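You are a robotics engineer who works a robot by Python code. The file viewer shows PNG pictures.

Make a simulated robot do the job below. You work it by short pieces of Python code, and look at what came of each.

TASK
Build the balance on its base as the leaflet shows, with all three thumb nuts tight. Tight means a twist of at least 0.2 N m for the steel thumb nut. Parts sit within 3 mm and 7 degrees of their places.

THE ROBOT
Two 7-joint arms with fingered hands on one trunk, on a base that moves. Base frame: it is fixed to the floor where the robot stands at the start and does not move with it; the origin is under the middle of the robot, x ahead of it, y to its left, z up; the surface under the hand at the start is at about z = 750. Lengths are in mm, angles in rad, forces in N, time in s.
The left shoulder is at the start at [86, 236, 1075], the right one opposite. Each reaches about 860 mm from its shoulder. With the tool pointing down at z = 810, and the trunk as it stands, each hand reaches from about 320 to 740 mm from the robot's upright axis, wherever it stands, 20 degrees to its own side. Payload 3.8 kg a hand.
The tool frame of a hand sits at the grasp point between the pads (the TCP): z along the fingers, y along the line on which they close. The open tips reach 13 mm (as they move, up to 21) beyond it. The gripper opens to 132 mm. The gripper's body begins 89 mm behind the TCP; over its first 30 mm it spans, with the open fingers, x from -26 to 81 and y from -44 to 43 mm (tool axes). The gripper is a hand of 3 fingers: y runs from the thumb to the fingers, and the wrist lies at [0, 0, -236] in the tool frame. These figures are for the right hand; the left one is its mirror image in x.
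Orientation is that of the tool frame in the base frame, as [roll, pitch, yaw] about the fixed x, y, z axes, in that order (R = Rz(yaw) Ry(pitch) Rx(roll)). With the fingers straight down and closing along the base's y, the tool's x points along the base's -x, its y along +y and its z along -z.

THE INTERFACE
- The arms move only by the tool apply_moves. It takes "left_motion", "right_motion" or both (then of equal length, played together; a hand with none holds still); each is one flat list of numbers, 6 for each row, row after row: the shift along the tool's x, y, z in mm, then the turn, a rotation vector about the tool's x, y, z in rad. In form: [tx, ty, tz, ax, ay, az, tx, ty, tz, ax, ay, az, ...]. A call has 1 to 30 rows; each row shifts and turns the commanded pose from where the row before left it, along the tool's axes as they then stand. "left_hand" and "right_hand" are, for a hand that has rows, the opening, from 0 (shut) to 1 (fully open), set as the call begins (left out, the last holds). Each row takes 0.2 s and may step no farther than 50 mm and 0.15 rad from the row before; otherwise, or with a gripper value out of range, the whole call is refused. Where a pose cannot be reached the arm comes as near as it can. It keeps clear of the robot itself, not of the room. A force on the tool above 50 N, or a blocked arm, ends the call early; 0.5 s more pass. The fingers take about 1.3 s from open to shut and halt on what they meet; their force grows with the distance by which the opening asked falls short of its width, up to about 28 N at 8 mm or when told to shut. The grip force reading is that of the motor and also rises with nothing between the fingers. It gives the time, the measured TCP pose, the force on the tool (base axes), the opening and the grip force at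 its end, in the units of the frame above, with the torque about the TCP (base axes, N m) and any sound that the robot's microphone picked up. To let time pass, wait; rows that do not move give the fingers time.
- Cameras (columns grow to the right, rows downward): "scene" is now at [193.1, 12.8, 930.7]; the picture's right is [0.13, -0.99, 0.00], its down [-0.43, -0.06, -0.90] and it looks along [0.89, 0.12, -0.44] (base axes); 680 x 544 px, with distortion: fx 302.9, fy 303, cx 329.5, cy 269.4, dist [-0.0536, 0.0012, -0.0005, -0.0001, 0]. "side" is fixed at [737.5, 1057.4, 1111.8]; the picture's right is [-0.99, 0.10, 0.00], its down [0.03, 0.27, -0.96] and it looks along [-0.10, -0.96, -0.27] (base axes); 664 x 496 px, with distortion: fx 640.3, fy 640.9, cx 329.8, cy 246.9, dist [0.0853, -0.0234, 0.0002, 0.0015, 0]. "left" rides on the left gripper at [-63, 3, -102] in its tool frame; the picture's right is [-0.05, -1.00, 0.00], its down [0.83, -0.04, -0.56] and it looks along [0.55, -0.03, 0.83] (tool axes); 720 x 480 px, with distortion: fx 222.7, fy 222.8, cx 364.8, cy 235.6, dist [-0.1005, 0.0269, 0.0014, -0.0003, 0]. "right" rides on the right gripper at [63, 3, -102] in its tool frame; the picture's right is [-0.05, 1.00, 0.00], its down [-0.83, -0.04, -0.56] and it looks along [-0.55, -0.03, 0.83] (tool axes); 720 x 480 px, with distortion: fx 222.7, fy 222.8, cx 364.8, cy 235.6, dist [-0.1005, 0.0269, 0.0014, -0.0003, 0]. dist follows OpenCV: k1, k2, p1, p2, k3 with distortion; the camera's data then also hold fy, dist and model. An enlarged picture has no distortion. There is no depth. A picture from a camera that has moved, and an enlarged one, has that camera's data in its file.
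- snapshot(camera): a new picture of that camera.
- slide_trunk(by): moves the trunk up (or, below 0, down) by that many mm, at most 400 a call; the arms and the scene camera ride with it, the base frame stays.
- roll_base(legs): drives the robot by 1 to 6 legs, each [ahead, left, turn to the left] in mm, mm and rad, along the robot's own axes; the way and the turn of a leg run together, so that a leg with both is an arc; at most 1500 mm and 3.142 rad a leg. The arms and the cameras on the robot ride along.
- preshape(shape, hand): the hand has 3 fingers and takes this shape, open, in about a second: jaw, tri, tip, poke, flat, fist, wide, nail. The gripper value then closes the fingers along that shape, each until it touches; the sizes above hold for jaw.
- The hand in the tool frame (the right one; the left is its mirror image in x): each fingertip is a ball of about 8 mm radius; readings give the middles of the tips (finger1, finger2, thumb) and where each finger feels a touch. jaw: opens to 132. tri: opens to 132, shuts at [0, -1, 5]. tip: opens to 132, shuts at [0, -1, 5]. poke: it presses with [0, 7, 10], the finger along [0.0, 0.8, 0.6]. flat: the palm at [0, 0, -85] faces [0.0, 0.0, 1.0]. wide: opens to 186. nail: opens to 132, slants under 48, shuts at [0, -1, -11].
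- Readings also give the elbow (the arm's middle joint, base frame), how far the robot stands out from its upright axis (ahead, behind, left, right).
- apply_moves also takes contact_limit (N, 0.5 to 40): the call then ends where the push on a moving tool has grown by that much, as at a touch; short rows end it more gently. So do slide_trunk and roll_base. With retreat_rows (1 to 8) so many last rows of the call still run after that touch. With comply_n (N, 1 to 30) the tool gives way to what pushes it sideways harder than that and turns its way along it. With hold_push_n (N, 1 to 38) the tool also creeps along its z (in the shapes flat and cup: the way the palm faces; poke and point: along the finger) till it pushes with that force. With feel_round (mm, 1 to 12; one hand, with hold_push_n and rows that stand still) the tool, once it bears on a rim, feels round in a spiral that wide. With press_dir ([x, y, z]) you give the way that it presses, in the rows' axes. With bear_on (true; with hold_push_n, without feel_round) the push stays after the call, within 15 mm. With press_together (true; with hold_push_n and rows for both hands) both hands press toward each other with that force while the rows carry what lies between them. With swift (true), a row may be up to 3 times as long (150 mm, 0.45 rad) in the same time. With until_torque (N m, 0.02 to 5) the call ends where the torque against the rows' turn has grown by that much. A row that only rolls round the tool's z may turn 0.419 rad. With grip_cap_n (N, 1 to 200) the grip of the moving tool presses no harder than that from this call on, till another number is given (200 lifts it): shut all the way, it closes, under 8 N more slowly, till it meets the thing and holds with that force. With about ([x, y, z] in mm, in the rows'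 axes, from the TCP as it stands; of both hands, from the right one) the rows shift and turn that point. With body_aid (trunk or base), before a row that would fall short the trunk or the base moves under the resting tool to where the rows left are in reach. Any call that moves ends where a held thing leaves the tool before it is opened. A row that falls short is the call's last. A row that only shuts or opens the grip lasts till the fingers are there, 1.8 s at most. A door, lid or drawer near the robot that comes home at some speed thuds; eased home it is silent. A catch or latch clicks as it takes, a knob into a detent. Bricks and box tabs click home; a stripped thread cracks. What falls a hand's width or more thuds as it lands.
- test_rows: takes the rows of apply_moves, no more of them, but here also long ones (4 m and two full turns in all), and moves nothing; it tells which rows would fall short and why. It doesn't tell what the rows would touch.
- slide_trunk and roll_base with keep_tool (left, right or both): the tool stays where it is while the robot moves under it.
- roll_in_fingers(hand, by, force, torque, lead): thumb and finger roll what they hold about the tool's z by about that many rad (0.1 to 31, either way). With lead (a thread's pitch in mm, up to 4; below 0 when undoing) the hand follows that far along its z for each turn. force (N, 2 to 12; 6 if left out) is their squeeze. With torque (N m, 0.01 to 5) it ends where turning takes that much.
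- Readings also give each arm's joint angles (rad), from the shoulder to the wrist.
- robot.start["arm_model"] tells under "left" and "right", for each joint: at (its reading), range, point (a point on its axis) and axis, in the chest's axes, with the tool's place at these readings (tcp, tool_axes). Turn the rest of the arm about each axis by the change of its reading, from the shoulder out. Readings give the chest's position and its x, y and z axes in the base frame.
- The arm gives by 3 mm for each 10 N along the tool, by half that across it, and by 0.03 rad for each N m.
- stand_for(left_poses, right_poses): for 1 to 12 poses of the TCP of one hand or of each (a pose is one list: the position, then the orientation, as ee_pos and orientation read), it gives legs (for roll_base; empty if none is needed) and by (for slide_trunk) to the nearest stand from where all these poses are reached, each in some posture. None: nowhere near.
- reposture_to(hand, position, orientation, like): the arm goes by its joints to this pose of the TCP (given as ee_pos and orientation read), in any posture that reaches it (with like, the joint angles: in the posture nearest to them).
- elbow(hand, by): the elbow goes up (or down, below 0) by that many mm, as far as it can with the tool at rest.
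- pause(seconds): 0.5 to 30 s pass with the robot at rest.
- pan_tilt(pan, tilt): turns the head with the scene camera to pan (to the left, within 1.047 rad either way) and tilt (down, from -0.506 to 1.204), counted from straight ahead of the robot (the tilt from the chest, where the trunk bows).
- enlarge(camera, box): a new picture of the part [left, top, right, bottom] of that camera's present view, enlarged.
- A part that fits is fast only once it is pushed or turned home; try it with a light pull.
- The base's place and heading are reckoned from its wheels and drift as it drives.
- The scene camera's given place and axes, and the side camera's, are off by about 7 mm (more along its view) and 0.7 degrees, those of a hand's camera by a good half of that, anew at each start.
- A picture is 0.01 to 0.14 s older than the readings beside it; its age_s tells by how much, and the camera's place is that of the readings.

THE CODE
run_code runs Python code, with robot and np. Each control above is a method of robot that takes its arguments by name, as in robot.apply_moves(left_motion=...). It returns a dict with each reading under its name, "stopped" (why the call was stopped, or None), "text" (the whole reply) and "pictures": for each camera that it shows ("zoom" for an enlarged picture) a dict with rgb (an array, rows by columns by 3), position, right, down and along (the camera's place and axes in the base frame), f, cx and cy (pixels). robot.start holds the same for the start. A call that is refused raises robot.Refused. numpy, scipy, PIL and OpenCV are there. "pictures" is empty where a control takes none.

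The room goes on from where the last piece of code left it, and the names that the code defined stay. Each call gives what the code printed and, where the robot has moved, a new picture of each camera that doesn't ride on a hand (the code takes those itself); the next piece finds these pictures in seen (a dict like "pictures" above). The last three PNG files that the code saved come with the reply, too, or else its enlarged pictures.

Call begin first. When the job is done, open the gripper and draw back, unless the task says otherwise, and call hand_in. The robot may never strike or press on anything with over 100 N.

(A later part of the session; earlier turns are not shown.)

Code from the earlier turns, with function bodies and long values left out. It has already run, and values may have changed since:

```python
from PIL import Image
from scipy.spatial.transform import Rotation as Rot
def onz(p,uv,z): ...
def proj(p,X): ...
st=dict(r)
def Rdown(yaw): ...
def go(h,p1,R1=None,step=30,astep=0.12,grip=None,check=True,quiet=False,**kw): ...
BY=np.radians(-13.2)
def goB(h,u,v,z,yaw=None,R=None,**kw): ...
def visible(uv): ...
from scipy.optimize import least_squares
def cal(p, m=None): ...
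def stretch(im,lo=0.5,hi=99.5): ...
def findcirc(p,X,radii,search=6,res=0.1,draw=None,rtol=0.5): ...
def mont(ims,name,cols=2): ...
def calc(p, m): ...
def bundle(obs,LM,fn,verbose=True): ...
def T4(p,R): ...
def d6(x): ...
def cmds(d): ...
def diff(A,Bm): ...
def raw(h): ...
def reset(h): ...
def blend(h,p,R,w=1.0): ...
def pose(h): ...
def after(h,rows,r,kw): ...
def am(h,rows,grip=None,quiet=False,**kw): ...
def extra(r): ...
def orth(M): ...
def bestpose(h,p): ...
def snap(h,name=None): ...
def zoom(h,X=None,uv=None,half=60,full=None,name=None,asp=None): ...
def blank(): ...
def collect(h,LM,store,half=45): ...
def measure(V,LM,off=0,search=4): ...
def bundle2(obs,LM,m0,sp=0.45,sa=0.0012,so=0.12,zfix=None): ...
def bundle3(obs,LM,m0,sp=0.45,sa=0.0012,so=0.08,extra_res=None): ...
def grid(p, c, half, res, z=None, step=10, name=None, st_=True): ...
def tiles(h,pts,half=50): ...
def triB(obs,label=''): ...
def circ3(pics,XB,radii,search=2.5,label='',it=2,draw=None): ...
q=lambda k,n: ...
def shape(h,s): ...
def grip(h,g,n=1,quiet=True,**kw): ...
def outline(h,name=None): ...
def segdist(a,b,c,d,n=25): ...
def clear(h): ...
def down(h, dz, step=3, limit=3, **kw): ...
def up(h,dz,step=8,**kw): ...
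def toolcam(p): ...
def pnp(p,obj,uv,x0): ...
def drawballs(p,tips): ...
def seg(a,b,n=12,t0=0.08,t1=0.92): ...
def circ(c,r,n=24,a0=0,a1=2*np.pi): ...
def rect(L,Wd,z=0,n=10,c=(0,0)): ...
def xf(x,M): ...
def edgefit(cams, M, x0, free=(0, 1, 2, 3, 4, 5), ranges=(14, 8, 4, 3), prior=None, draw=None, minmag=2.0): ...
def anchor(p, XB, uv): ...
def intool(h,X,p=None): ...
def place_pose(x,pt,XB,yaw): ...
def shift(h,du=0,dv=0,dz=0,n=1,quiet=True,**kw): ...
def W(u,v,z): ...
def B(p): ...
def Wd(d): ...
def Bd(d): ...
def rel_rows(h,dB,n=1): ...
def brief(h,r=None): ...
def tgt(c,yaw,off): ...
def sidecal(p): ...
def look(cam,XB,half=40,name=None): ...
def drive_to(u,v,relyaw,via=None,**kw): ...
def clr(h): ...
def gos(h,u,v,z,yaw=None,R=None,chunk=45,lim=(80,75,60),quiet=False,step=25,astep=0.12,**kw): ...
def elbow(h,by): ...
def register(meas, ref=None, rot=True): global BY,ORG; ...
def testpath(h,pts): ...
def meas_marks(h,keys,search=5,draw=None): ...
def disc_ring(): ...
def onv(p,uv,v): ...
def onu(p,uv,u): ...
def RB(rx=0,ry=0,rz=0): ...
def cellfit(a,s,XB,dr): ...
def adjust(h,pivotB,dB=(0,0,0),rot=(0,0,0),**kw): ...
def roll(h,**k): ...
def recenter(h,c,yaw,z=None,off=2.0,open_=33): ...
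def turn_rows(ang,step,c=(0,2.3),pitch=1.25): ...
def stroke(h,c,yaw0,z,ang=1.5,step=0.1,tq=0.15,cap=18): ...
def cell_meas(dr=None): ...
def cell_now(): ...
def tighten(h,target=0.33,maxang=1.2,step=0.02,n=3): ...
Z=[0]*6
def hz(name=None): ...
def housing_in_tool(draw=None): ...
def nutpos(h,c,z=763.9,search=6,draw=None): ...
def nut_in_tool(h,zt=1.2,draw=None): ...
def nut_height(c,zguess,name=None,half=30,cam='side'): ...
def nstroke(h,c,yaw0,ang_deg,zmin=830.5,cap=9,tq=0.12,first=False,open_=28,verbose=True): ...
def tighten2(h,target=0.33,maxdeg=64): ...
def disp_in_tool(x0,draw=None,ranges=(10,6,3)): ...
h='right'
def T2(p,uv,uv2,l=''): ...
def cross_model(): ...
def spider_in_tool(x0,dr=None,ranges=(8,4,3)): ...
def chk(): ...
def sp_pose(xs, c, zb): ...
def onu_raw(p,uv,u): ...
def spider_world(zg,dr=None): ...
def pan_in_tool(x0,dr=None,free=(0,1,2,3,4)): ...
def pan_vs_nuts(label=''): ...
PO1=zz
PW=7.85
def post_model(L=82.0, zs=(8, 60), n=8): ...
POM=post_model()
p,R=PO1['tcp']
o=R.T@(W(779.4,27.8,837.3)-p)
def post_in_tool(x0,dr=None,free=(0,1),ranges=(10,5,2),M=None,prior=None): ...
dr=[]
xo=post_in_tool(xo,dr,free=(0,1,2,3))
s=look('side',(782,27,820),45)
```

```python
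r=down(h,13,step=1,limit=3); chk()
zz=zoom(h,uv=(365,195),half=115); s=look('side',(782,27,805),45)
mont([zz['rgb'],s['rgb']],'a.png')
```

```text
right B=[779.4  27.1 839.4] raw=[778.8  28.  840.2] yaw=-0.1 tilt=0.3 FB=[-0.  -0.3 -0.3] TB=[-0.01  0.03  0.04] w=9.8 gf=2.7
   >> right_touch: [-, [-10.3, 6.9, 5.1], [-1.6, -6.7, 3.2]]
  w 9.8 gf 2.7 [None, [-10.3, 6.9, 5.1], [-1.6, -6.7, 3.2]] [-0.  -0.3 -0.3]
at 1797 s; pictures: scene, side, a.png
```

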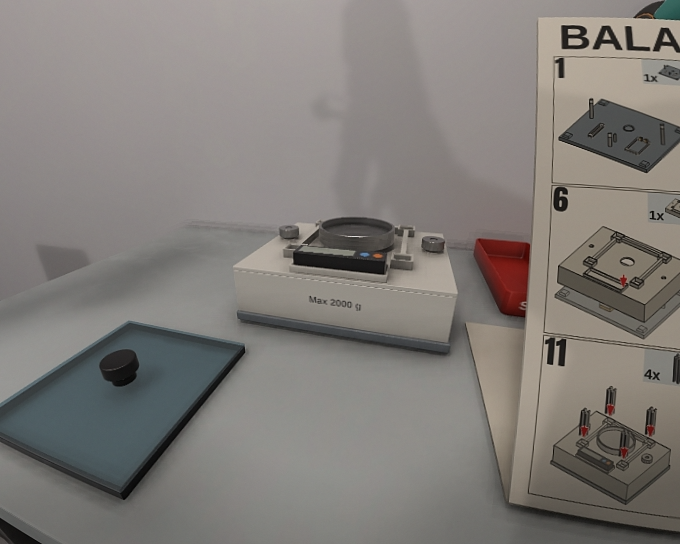

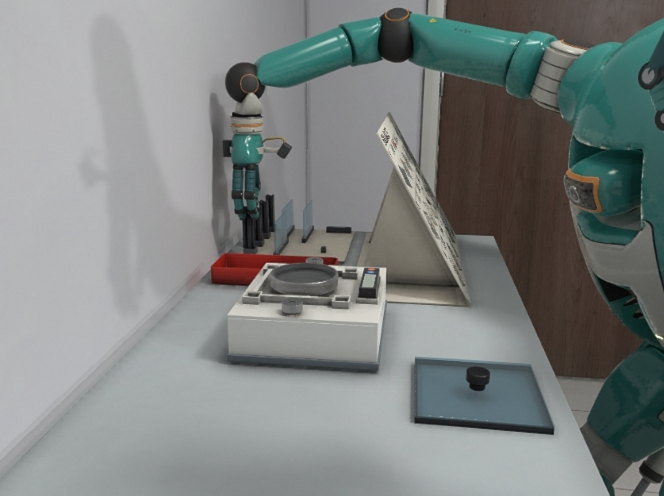

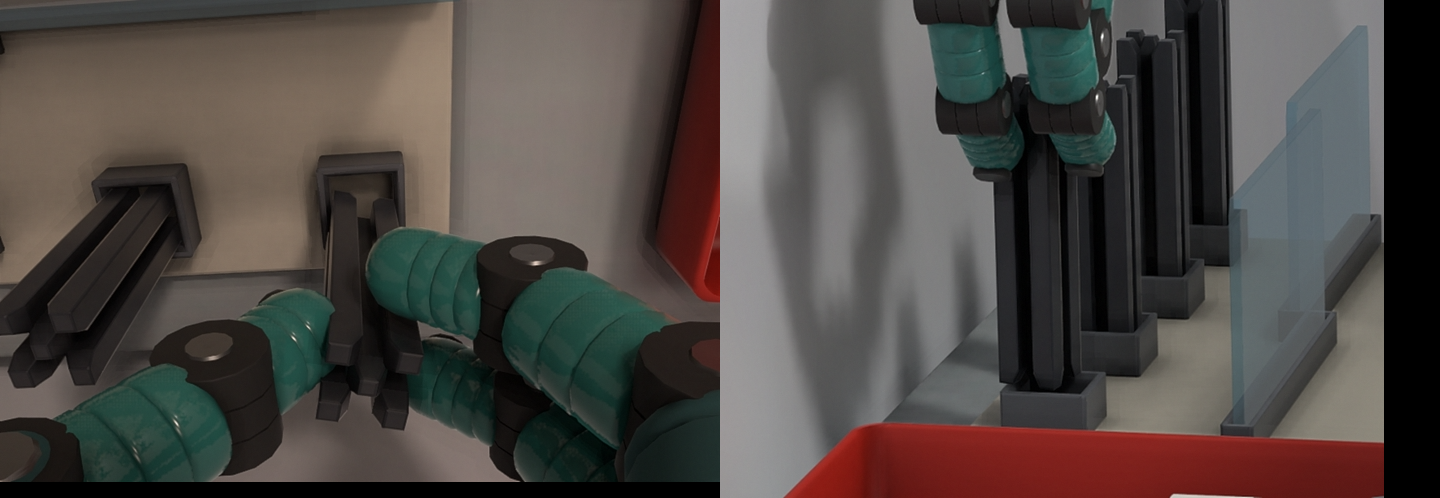

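```python
def post_pnp(zz,pts,x0=(0,0,-9,0,0,0),L=81.0):
    P=np.array([(PW,-PW,0),(PW,PW,0),(-PW,-PW,0),(-PW,PW,0),(PW,-PW,L),(PW,PW,L)],float); q=toolcam(zz)
    def res(x):
        X=P@Rot.from_rotvec(x[3:]).as_matrix().T+x[:3]
        return np.r_[(proj(q,X)-np.array(pts)).ravel(),(x[2]-x0[2])*1.0]
    o=least_squares(res,np.array(x0,float),x_scale=[1,1,1,.02,.02,.02]); x=o.x
    print('post',x[:3].round(2),np.degrees(x[3:]).round(1),'foot',(x[:3]+Rot.from_rotvec(x[3:]).as_matrix()@[0,0,L]).round(2),'res',o.fun.round(1)); return x
xo=post_pnp(zz,[(329,345),(422,353),(317,419),(406,430),(333,192),(397,199)])
p,R=zz['tcp']
print('foot B',B(p+R@(xo[:3]+Rot.from_rotvec(xo[3:]).as_matrix()@[0,0,81])))
print('socket top corners',[B(onz(cal(zz),uv,768.3)).round(1) for uv in [(317,166),(404,162),(405,220)]])
z2=zoom(h,uv=(365,178),half=35); s2=look('side',(782,27,770),18)
mont([stretch(z2['rgb']),stretch(s2['rgb'])],'a.png'); print(st['right_fingertips'])
```

```text
post [-3.86  1.23 -8.95] [ 1.2 -1.4 11.2] foot [-5.65 -0.62 72.01] res [-1.2 -1.6  0.5  1.1  0.9  1.3 -0.1 -0.6  2.9 -0.5 -3.   0.2  0.1]
foot B [785.003  26.618 767.623]
socket top corners [array([768.5,  16.2, 768.3]), array([768.8,  38.8, 768.3]), array([784.5,  38.6, 768.3])]
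[[11.7, 9.5, 4.1], [-11.9, 13.3, 5.7], [0.5, -12.0, 2.3]]
at 1797 s; pictures: a.png
```

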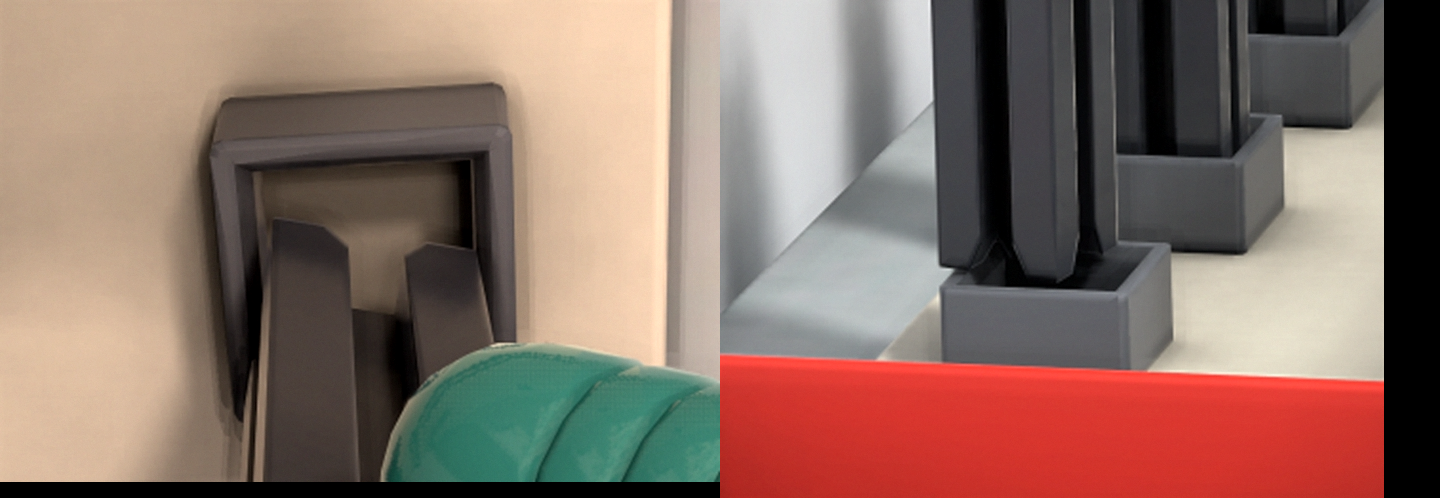

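```python
r=shift(h,0,0,1.5,n=2)
p,R=pose(h); Rp=Rot.from_rotvec(xo[3:]).as_matrix(); ft=xo[:3]+Rp@np.array([0,0,81.0])
fB=B(p+R@ft); p_,R_=zz['tcp']; fz=B(p_+R_@ft)
tgtB=fB+np.array([779.9-fz[0],27.6-fz[1],0.3])
R1=Rdown(BY)@Rp.T
r=go(h,W(*tgtB)-R1@ft,R1,step=1.0,astep=0.025); chk()
zz=zoom(h,uv=(365,195),half=115); z2=zoom(h,uv=(365,178),half=35); s2=look('side',(782,27,770),18)
mont([stretch(zz['rgb']),stretch(z2['rgb']),stretch(s2['rgb'])],'a.png')
```

```text
right B=[776.3  25.5 841.4] raw=[776.8  25.8 841.4] yaw=11.2 tilt=1.7 FB=[-0.5  0.5 -0.3] TB=[-0.   -0.04  0.01] w=8.9 gf=2.7
   >> right_touch: [-, [-9.5, 8.0, 5.1], [-0.6, -5.7, 3.0]]
  w 8.9 gf 2.7 [None, [-9.5, 8.0, 5.1], [-0.6, -5.7, 3.0]] [-0.5  0.5 -0.3]
at 1800 s; pictures: scene, side, a.png
```

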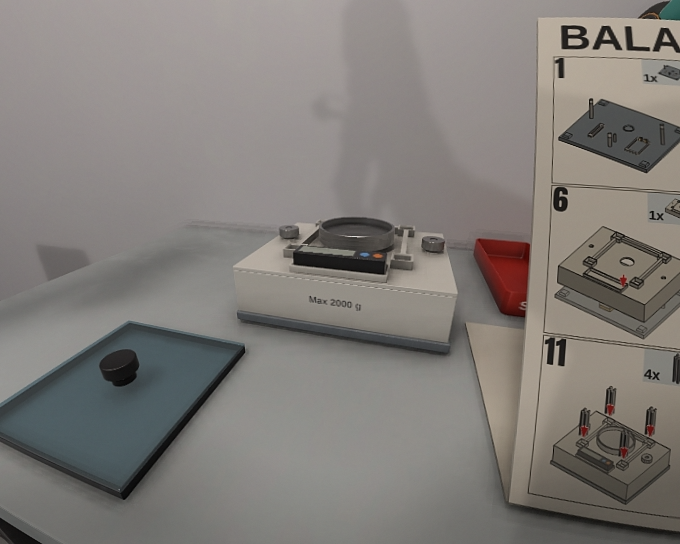

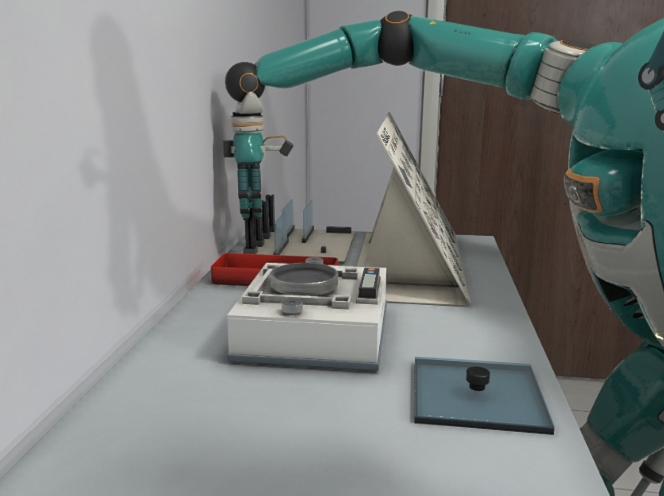

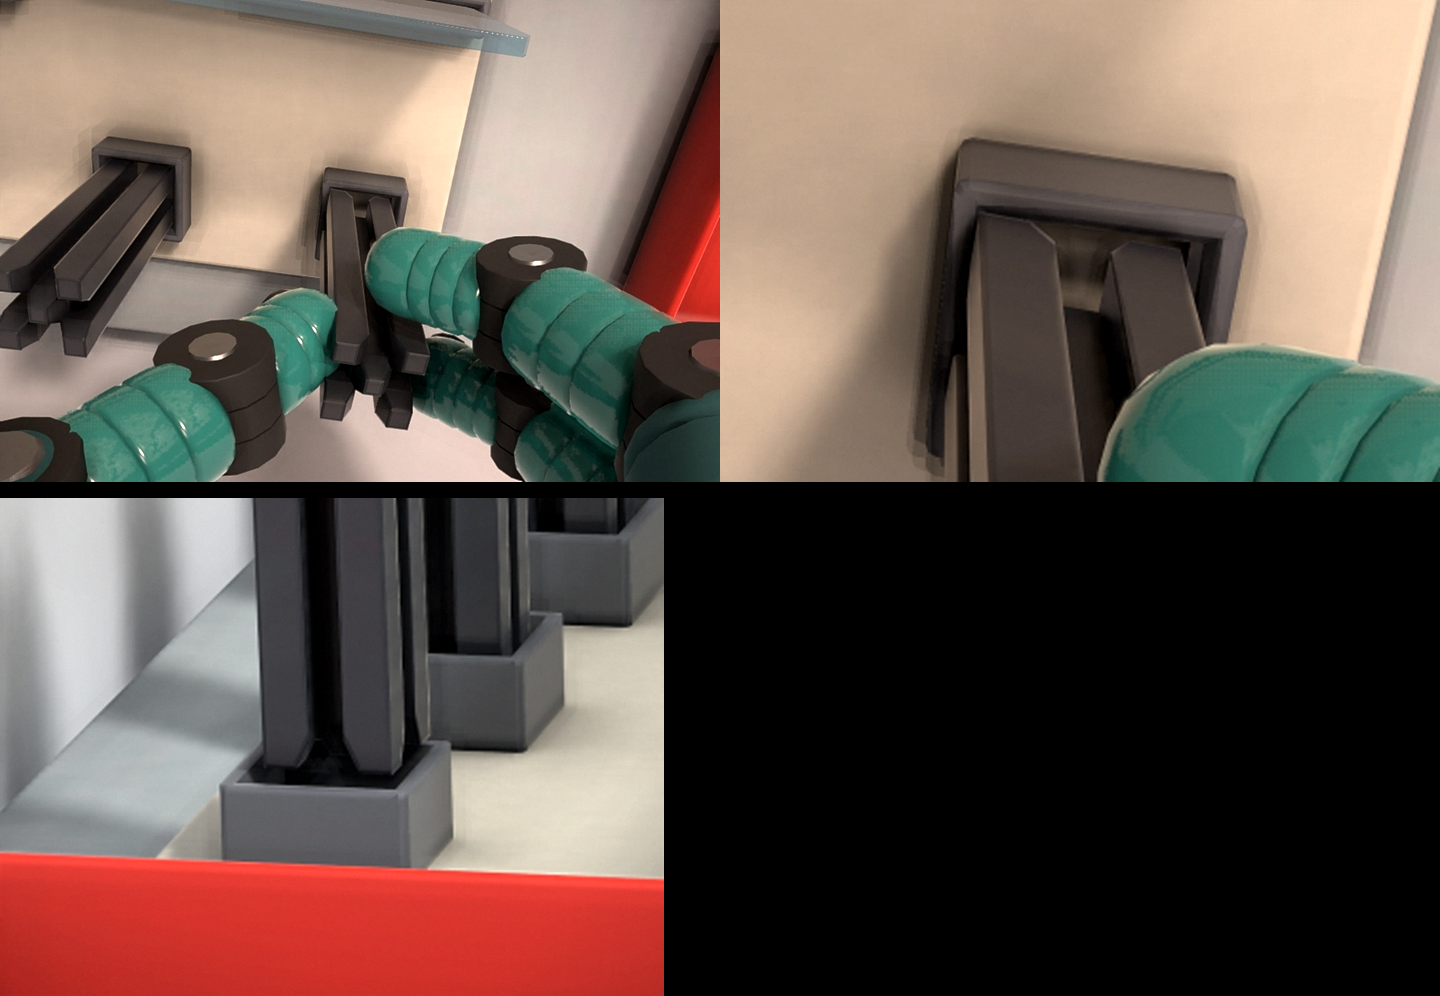

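```python
r=adjust(h,(779.5,26.5,769),(0.7,1.2,0),(0,0,2.5),quiet=True)
r=down(h,6,step=0.75,limit=3); chk()
zz=zoom(h,uv=(365,195),half=115); z2=zoom(h,uv=(365,178),half=35); s2=look('side',(782,27,770),18)
mont([stretch(zz['rgb']),stretch(z2['rgb']),stretch(s2['rgb'])],'a.png')
```

```text
right B=[777.   26.7 835.6] raw=[777.4  27.2 837.5] yaw=13.7 tilt=1.6 FB=[0.4 0.1 0.7] TB=[-0.01  0.02  0.01] w=8.1 gf=0.5
   >> right_touch: [-, [-8.9, 7.5, 6.0], [-1.7, -7.1, 3.7]]
  w 8.1 gf 0.5 [None, [-8.9, 7.5, 6.0], [-1.7, -7.1, 3.7]] [0.4 0.1 0.7]
at 1802 s; pictures: scene, side, a.png
```

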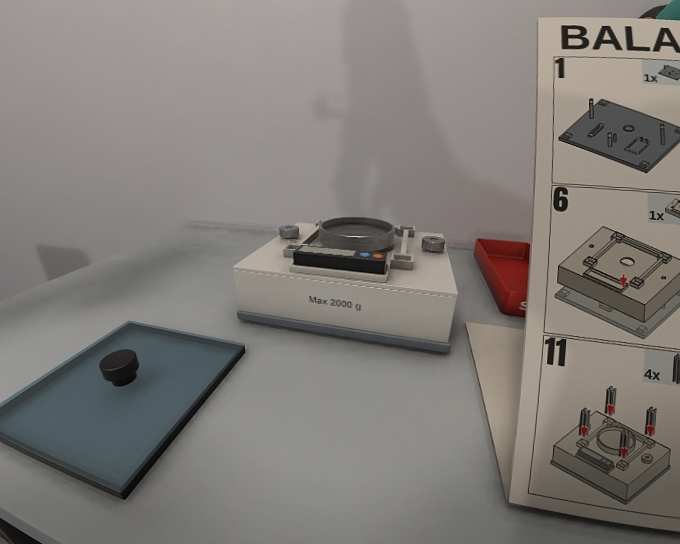

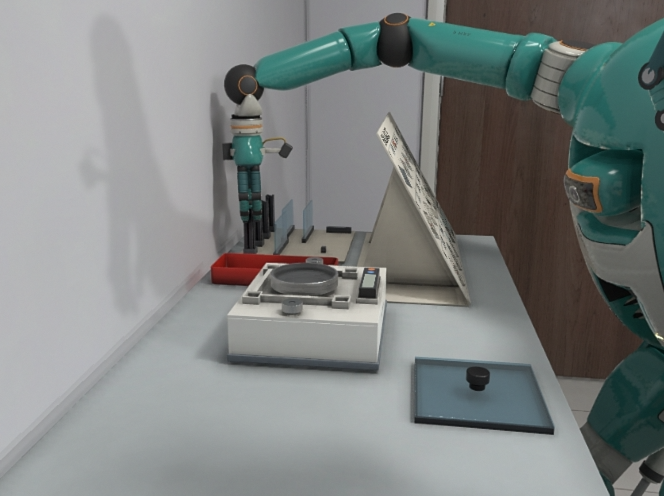

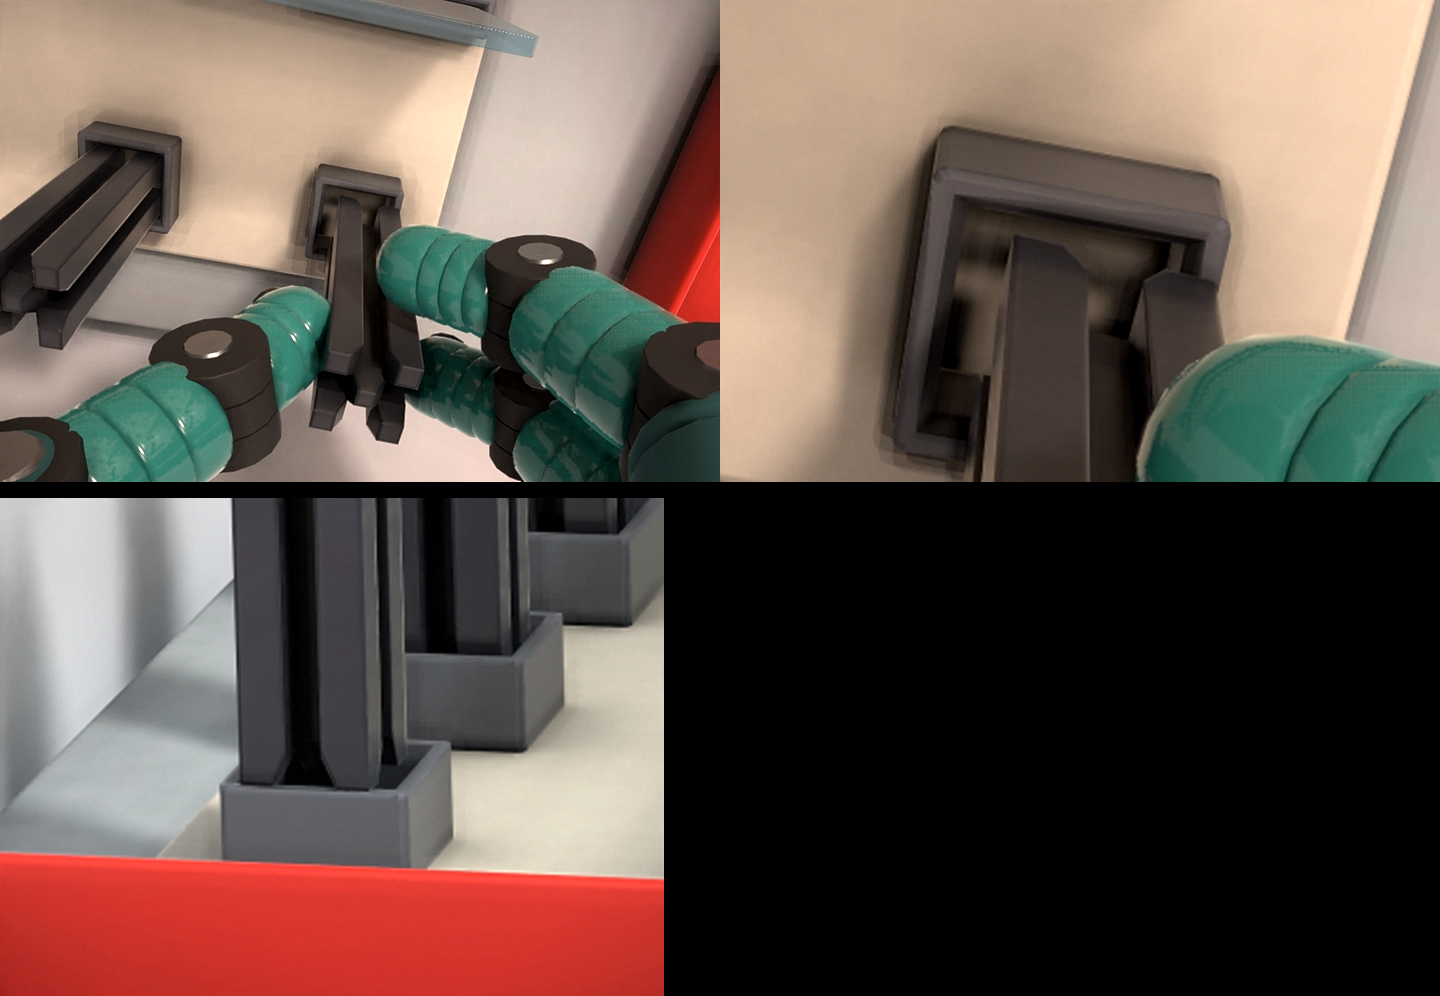

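```python
r=shift(h,0,0,1.6,n=2)
r=adjust(h,(780.8,30.9,769),(-0.9,-3.0,0),(0,0,2.0),quiet=True); chk()
zz=zoom(h,uv=(365,195),half=115); z2=zoom(h,uv=(365,178),half=35); s2=look('side',(782,27,770),18)
mont([stretch(zz['rgb']),stretch(z2['rgb']),stretch(s2['rgb'])],'a.png')
```

```text
w 8.1 gf 0.4 [None, [-8.8, 6.9, 4.9], [-2.0, -7.7, 3.5]] [-0.8  0.  -0.1]
at 1804 s; pictures: scene, side, a.png
```

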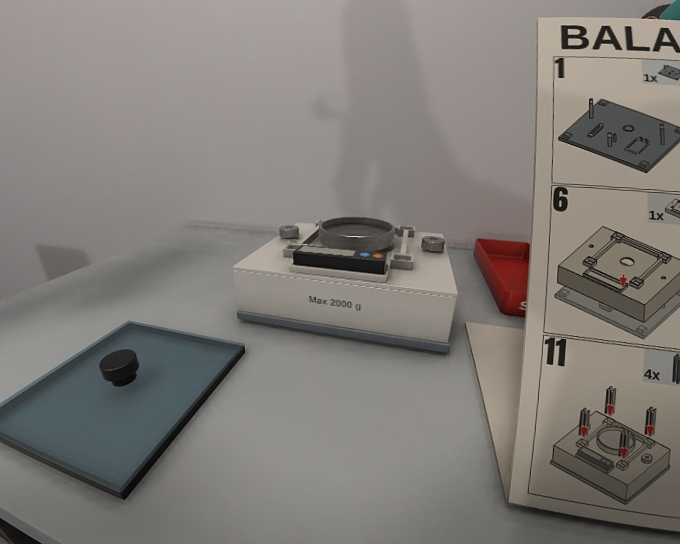

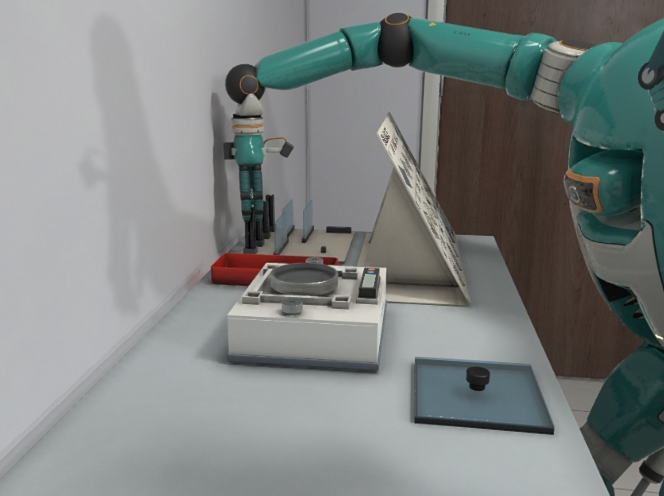

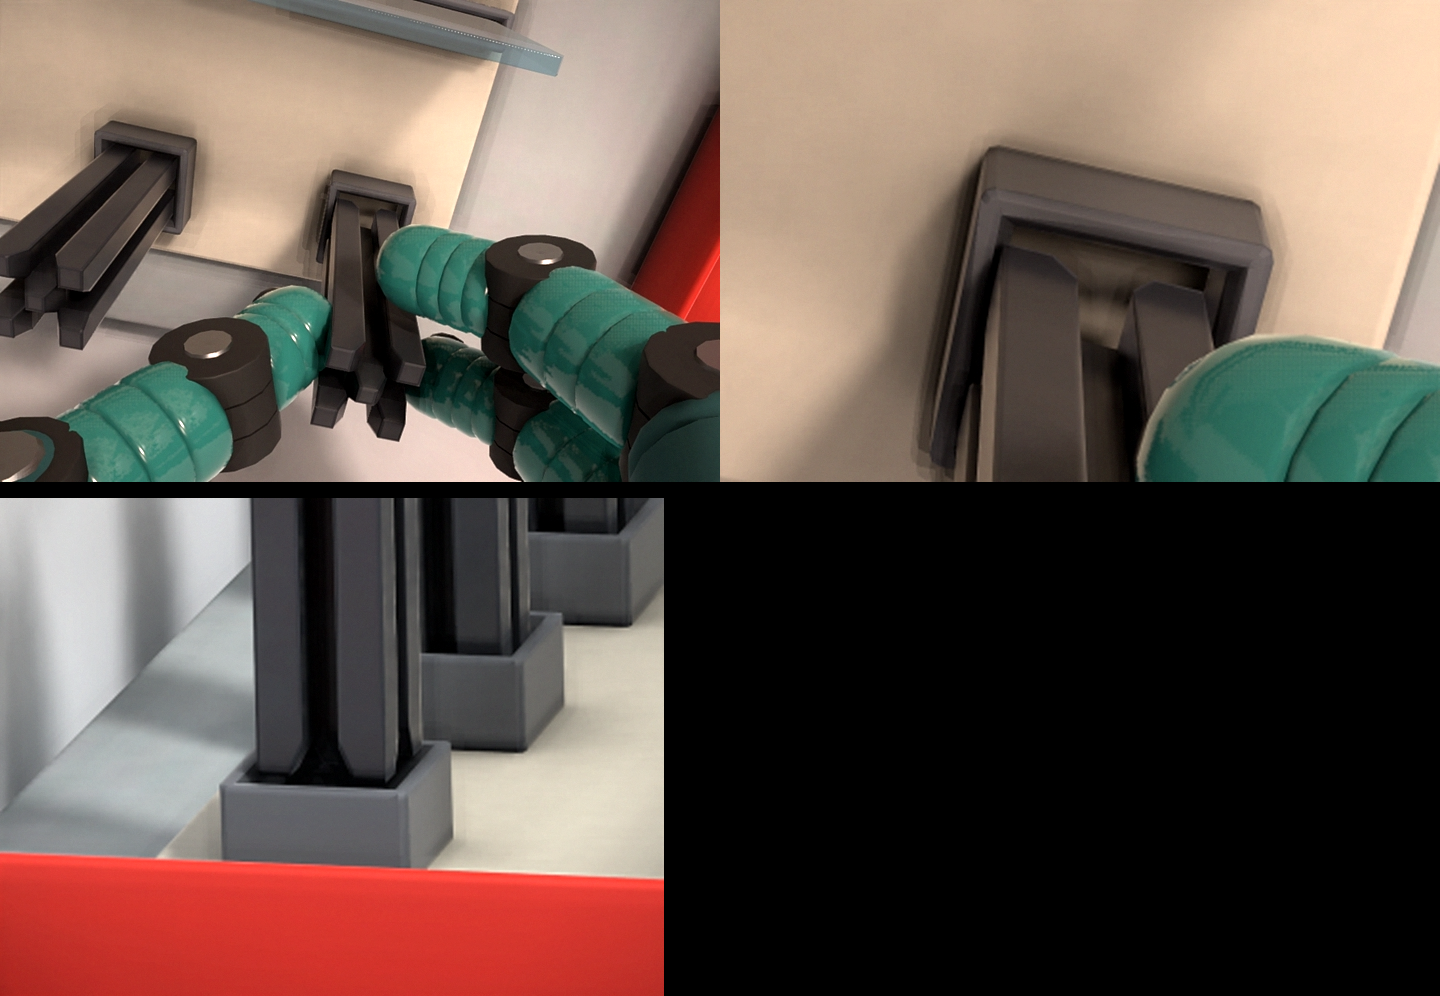

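```python
r=am(h,rel_rows(h,(-0.3,0.7,-0.3),1)+rel_rows(h,(0,0,-5),4),quiet=True); chk()
zz=zoom(h,uv=(365,195),half=115); z2=zoom(h,uv=(365,178),half=35); s2=look('side',(782,27,770),18)
mont([stretch(zz['rgb']),stretch(z2['rgb']),stretch(s2['rgb'])],'a.png')
```

```text
w 8.1 gf 0.3 [None, [-9.6, 6.7, 6.3], [-1.4, -6.9, 4.1]] [-0.7  0.4 -0.6]
at 1805 s; pictures: scene, side, a.png
```

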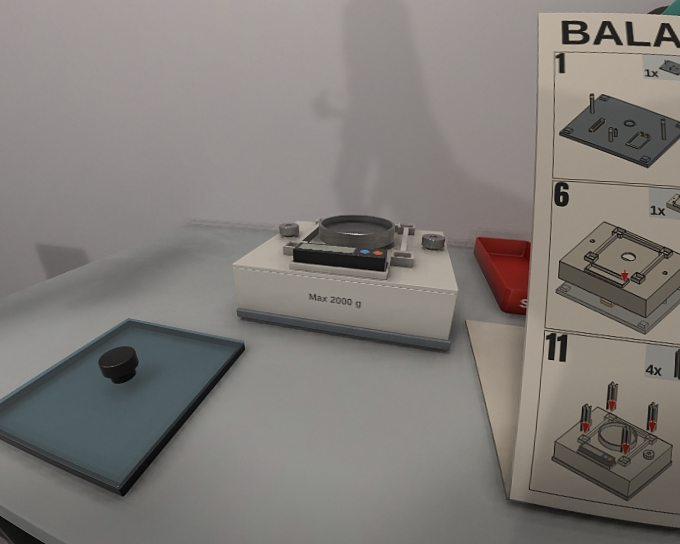

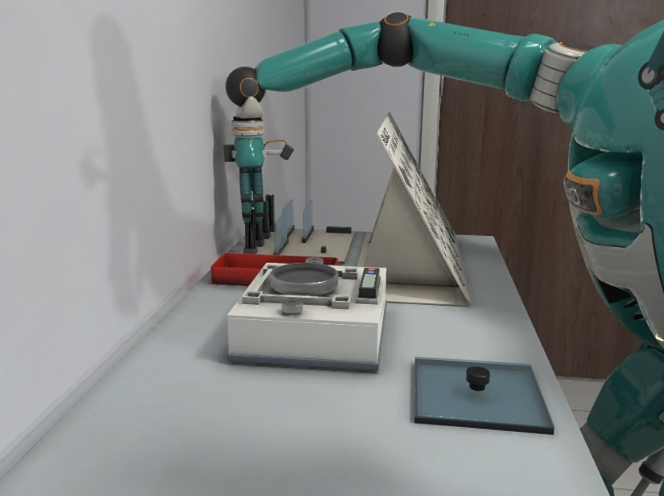

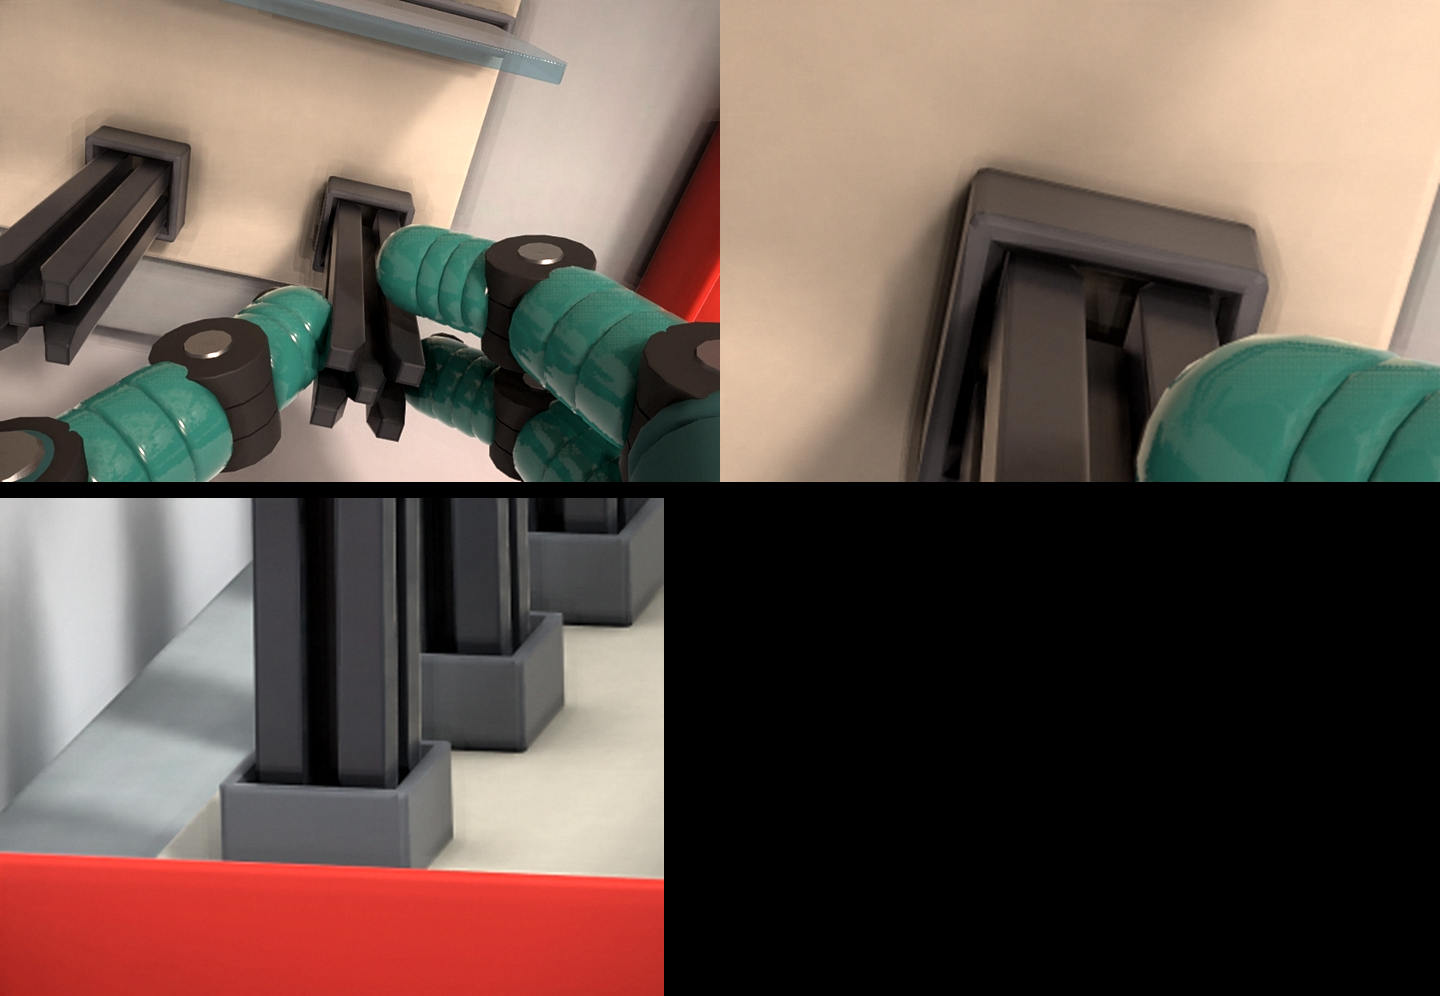

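```python
r=down(h,6,step=1,limit=3)
r=grip(h,32/132,n=3); reset(h)
r=up(h,36,step=4)
t=tgt((779.6,27.6),45,(0,2.5))
r=goB(h,t[0],t[1],862,45,step=6); print(clear(h))
def post_model45():
    M=[]
    for sx,sy in[(-1,-1),(-1,1),(1,-1),(1,1)]:
        if (sx,sy)!=(1,-1) or True:
            if sx==-1: M.append(seg((sx*PW,sy*PW,0),(sx*PW,sy*(PW-3.8),0),3,0.2,0.8))
            if sy==1: M.append(seg((sx*PW,sy*PW,0),(sx*(PW-3.8),sy*PW,0),3,0.2,0.8))
    M.append(seg((PW,PW,6),(PW,PW,62),10,0,1)); M.append(seg((-PW,-PW,6),(-PW,-PW,62),10,0,1))
    return np.vstack(M)
POM45=post_model45()
dr=[]; xo=post_in_tool([0,2.5,25.5,0,0,np.pi/4],dr,M=POM45,ranges=(16,8,4,2))
s=look('side',(782,27,815),45)
mont([dr[0],s['rgb']],'a.png')
```

```text
right B=[775.9  24.3 825.9] raw=[775.9  25.1 826.2] yaw=15.8 tilt=1.7 FB=[ 0.8 -0.2  0.1] TB=[-0.    0.01  0.  ] w=8.1 gf=0.5
   >> right_touch: [-, [-9.1, 7.4, 5.4], [-2.8, -6.2, 3.5]]
right B=[775.9  24.8 862.1] raw=[775.8  24.6 861.6] yaw=15.8 tilt=1.7 FB=[0.7 1.1 1. ] TB=[-0.03  0.01  0.01] w=30.9 gf=0.1
right B=[781.3  25.2 861.9] raw=[781.1  24.  861.7] yaw=45.0 tilt=0.0 FB=[-0.  -0.7  0.4] TB=[ 0.01  0.   -0.01] w=30.9 gf=0.0
leaflet top to axes: upper arm 143 forearm 134 hand 251; elbow [ 508.  -84. 1161.]
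edgefit [-1.78  1.15 25.5 ] [ 0.  0. 45.] med res 0.40 px n 32
at 1812 s; pictures: scene, side, a.png
```

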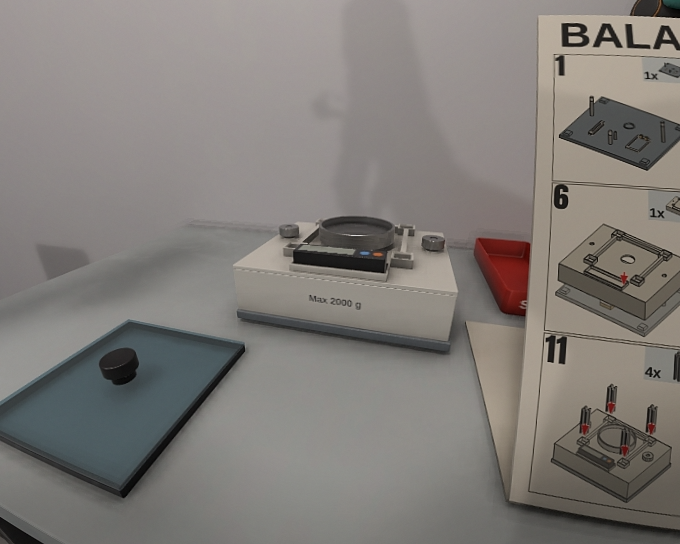

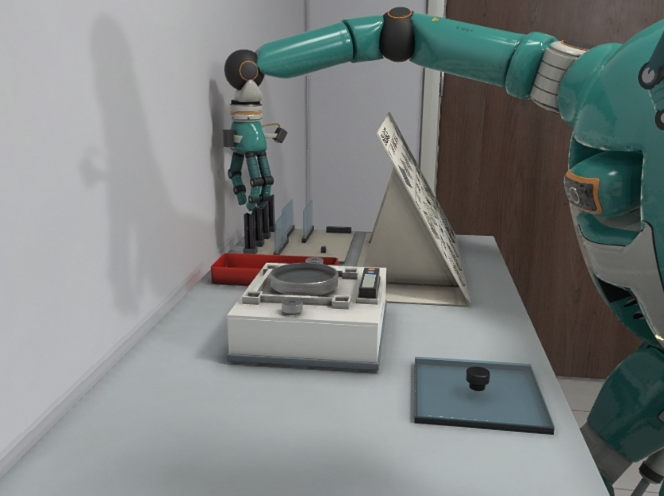

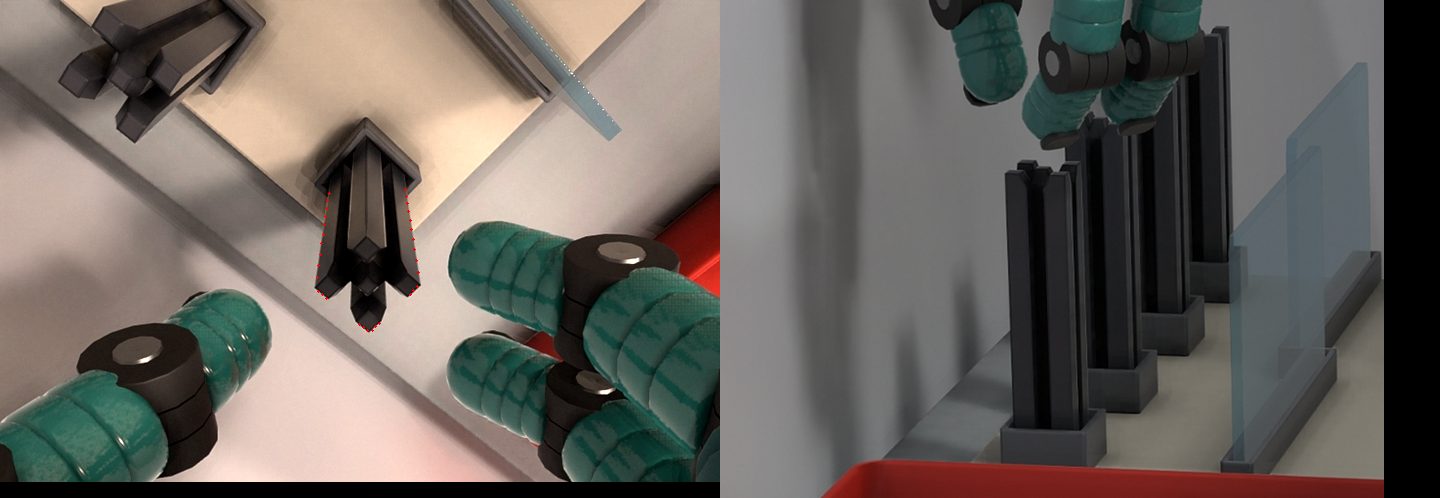

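```python
r=am(h,[[xo[0],xo[1]-3.5,0,0,0,0]],quiet=True)
r=grip(h,26/132,n=1)
r=down(h,25.5+10,step=4,limit=3)
dr=[]; xo=post_in_tool([0,3.5,-10,0,0,np.pi/4],dr,M=POM45,ranges=(12,6,3))
r=am(h,[[xo[0],xo[1]-3.5,0,0,0,0]],quiet=True)
r=grip(h,17/132,n=3); chk(); print(st['right_fingertips'])
r=grip(h,12.5/132,n=4); chk(); print(st['right_fingertips'])
xo=post_in_tool([0,3.5,-10,0,0,np.pi/4],dr,M=POM45,ranges=(12,6,3))
r=grip(h,9/132,n=4); chk(); print(st['right_fingertips'])
xo=post_in_tool(xo,dr,M=POM45,ranges=(12,6,3))
s=look('side',(782,27,815),45)
mont(dr+[s['rgb']],'a.png')
```

```text
right B=[783.9  24.8 826.2] raw=[783.5  25.1 825.1] yaw=45.1 tilt=0.0 FB=[-0.   0.5 -0.8] TB=[ 0.02 -0.05 -0.02] w=25.7 gf=0.0
edgefit [  0.73   2.43 -10.  ] [ 0.  0. 45.] med res 0.42 px n 32
  w 14.8 gf 1.7 [[6.2, 8.8, 5.6], [-7.0, 8.9, 5.3], [0.2, -6.3, 4.6]] [-0.1 -0.3  0.7]
[[12.0, 14.7, 4.9], [-11.8, 14.1, 5.0], [0.0, -15.7, 4.1]]
  w 12.1 gf 1.1 [[7.9, 7.3, 4.6], [-7.8, 8.3, 4.4], [0.5, -6.8, 3.3]] [-0.7 -0.1  1.9]
[[12.2, 12.9, 4.5], [-11.7, 13.0, 5.2], [0.0, -15.7, 4.1]]
edgefit [  0.58   3.91 -10.  ] [ 0.  0. 45.] med res 0.50 px n 30
  w 12.3 gf 13.3 [[8.1, 9.0, 5.7], [-6.0, 8.4, 4.3], [0.6, -6.6, 2.8]] [0.4 0.3 0. ]
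[[12.2, 12.9, 4.5], [-12.4, 11.9, 4.3], [0.2, -12.8, 2.9]]
edgefit [  0.55   4.54 -10.  ] [ 0.  0. 45.] med res 1.13 px n 30
at 1820 s; pictures: scene, side, a.png
```

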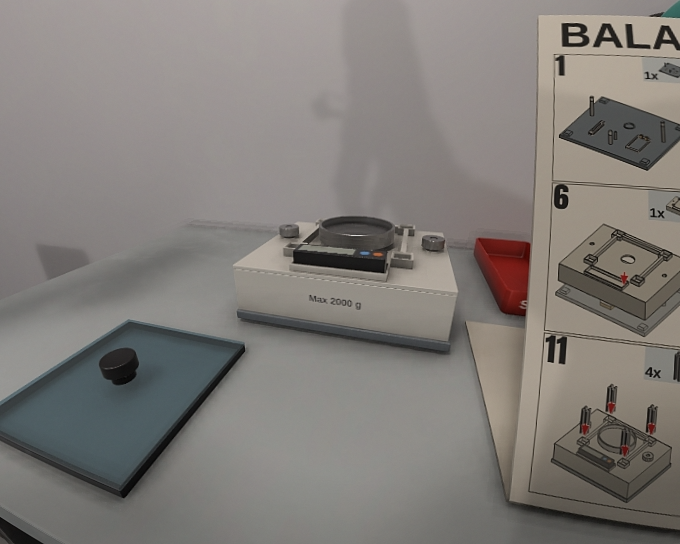

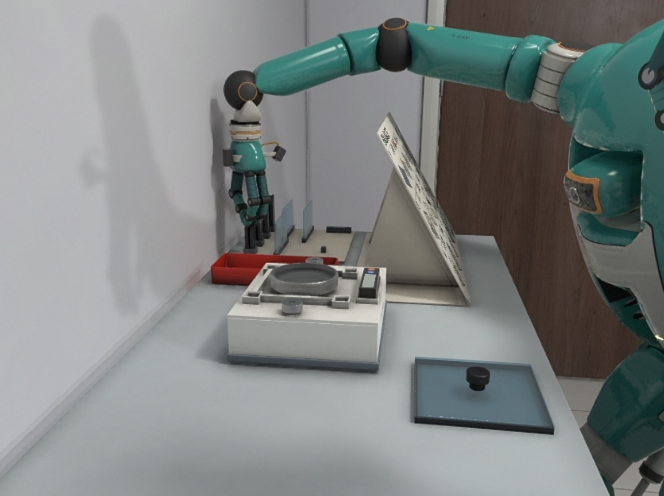

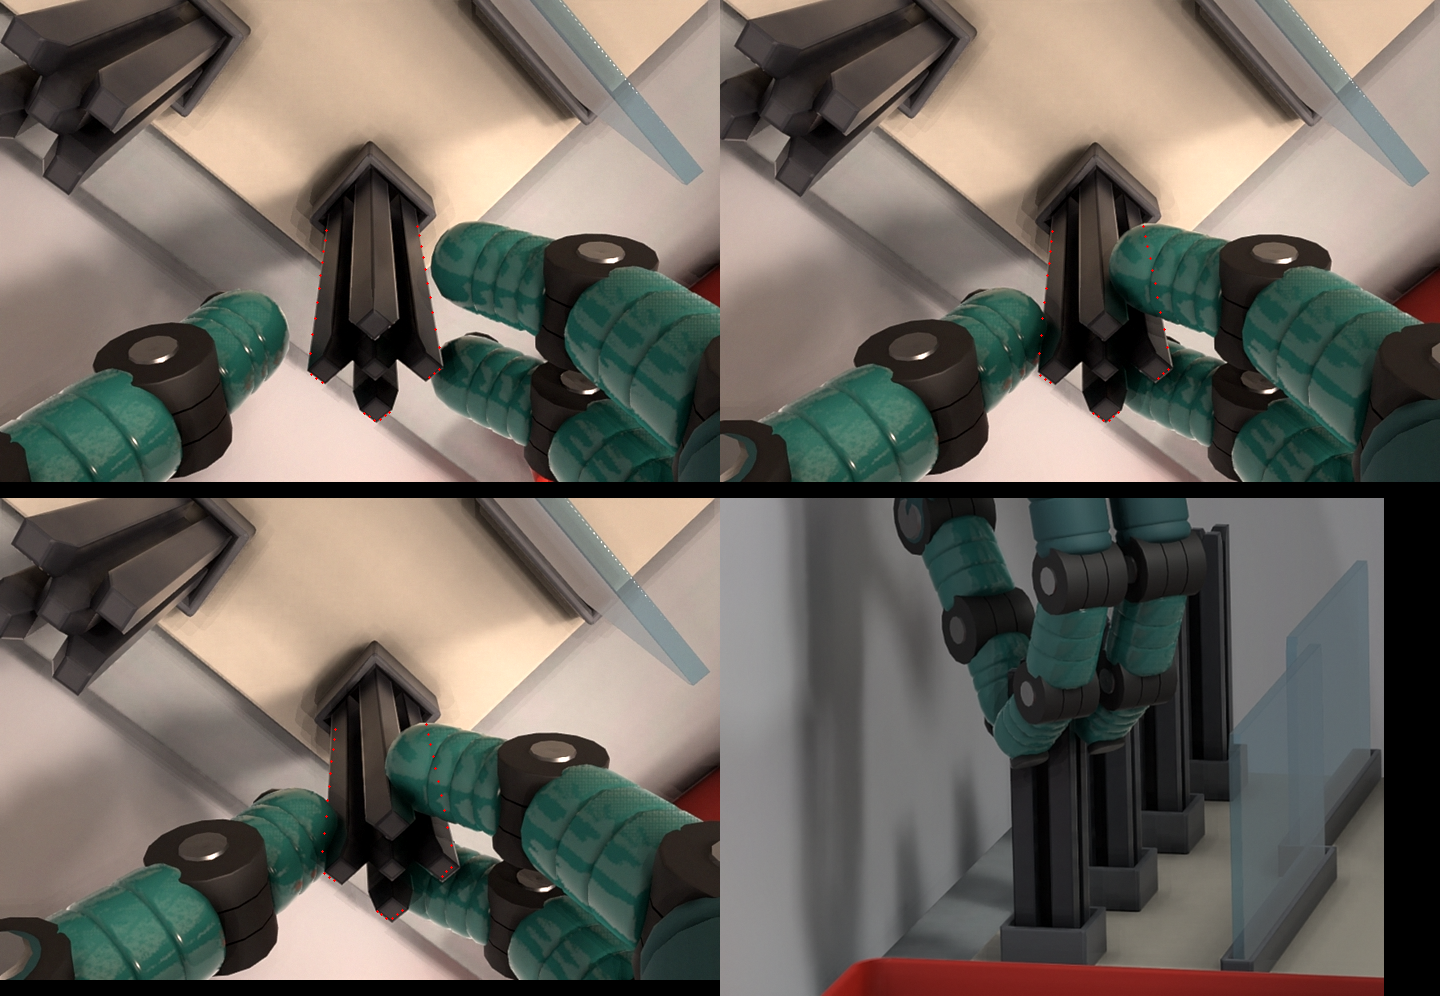

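```python
r=up(h,6,step=1.5); chk()
ims=[zoom(h,uv=(375,195),half=100)['rgb']]
for i in range(3):
    r=am(h,rel_rows(h,(0,0,3),1)+rel_rows(h,(0,0,-3),1)+[Z]*20,quiet=True); chk(); print(st['right_fingertips'])
    ims.append(zoom(h,uv=(375,195),half=100)['rgb'])
mont([stretch(i) for i in ims],'a.png')
```

```text
right B=[784.   23.8 832.1] raw=[784.1  23.1 831.8] yaw=45.1 tilt=0.0 FB=[-0.1  0.4  0.2] TB=[ 0.03 -0.02  0.  ] w=12.2 gf=11.9
   >> right_touch: [[8.2, 7.8, 4.6], [-6.3, 8.8, 5.5], [-0.7, -6.3, 3.1]]
  w 12.2 gf 11.9 [[8.2, 7.8, 4.6], [-6.3, 8.8, 5.5], [-0.7, -6.3, 3.1]] [-0.1  0.4  0.2]
  w 12.3 gf 12.4 [[8.5, 8.1, 4.9], [-6.9, 7.8, 4.6], [0.5, -6.9, 2.9]] [-0.6 -0.2 -0.2]
[[12.2, 12.9, 4.5], [-11.8, 13.5, 5.0], [0.2, -12.8, 2.9]]
  w 12.6 gf 12.7 [[7.9, 8.9, 5.5], [-6.9, 9.0, 5.2], [-0.4, -6.1, 3.3]] [-1.2  1.2 -0.3]
[[12.2, 12.9, 4.5], [-11.8, 13.5, 5.0], [0.2, -12.8, 2.9]]
  w 12.6 gf 12.6 [[8.3, 9.1, 5.3], [-7.4, 9.1, 4.7], [0.5, -6.2, 3.0]] [-0.2  0.7 -0.4]
[[12.2, 12.9, 4.5], [-11.8, 13.5, 5.0], [0.2, -12.8, 2.9]]
at 1835 s; pictures: scene, side, a.png
```

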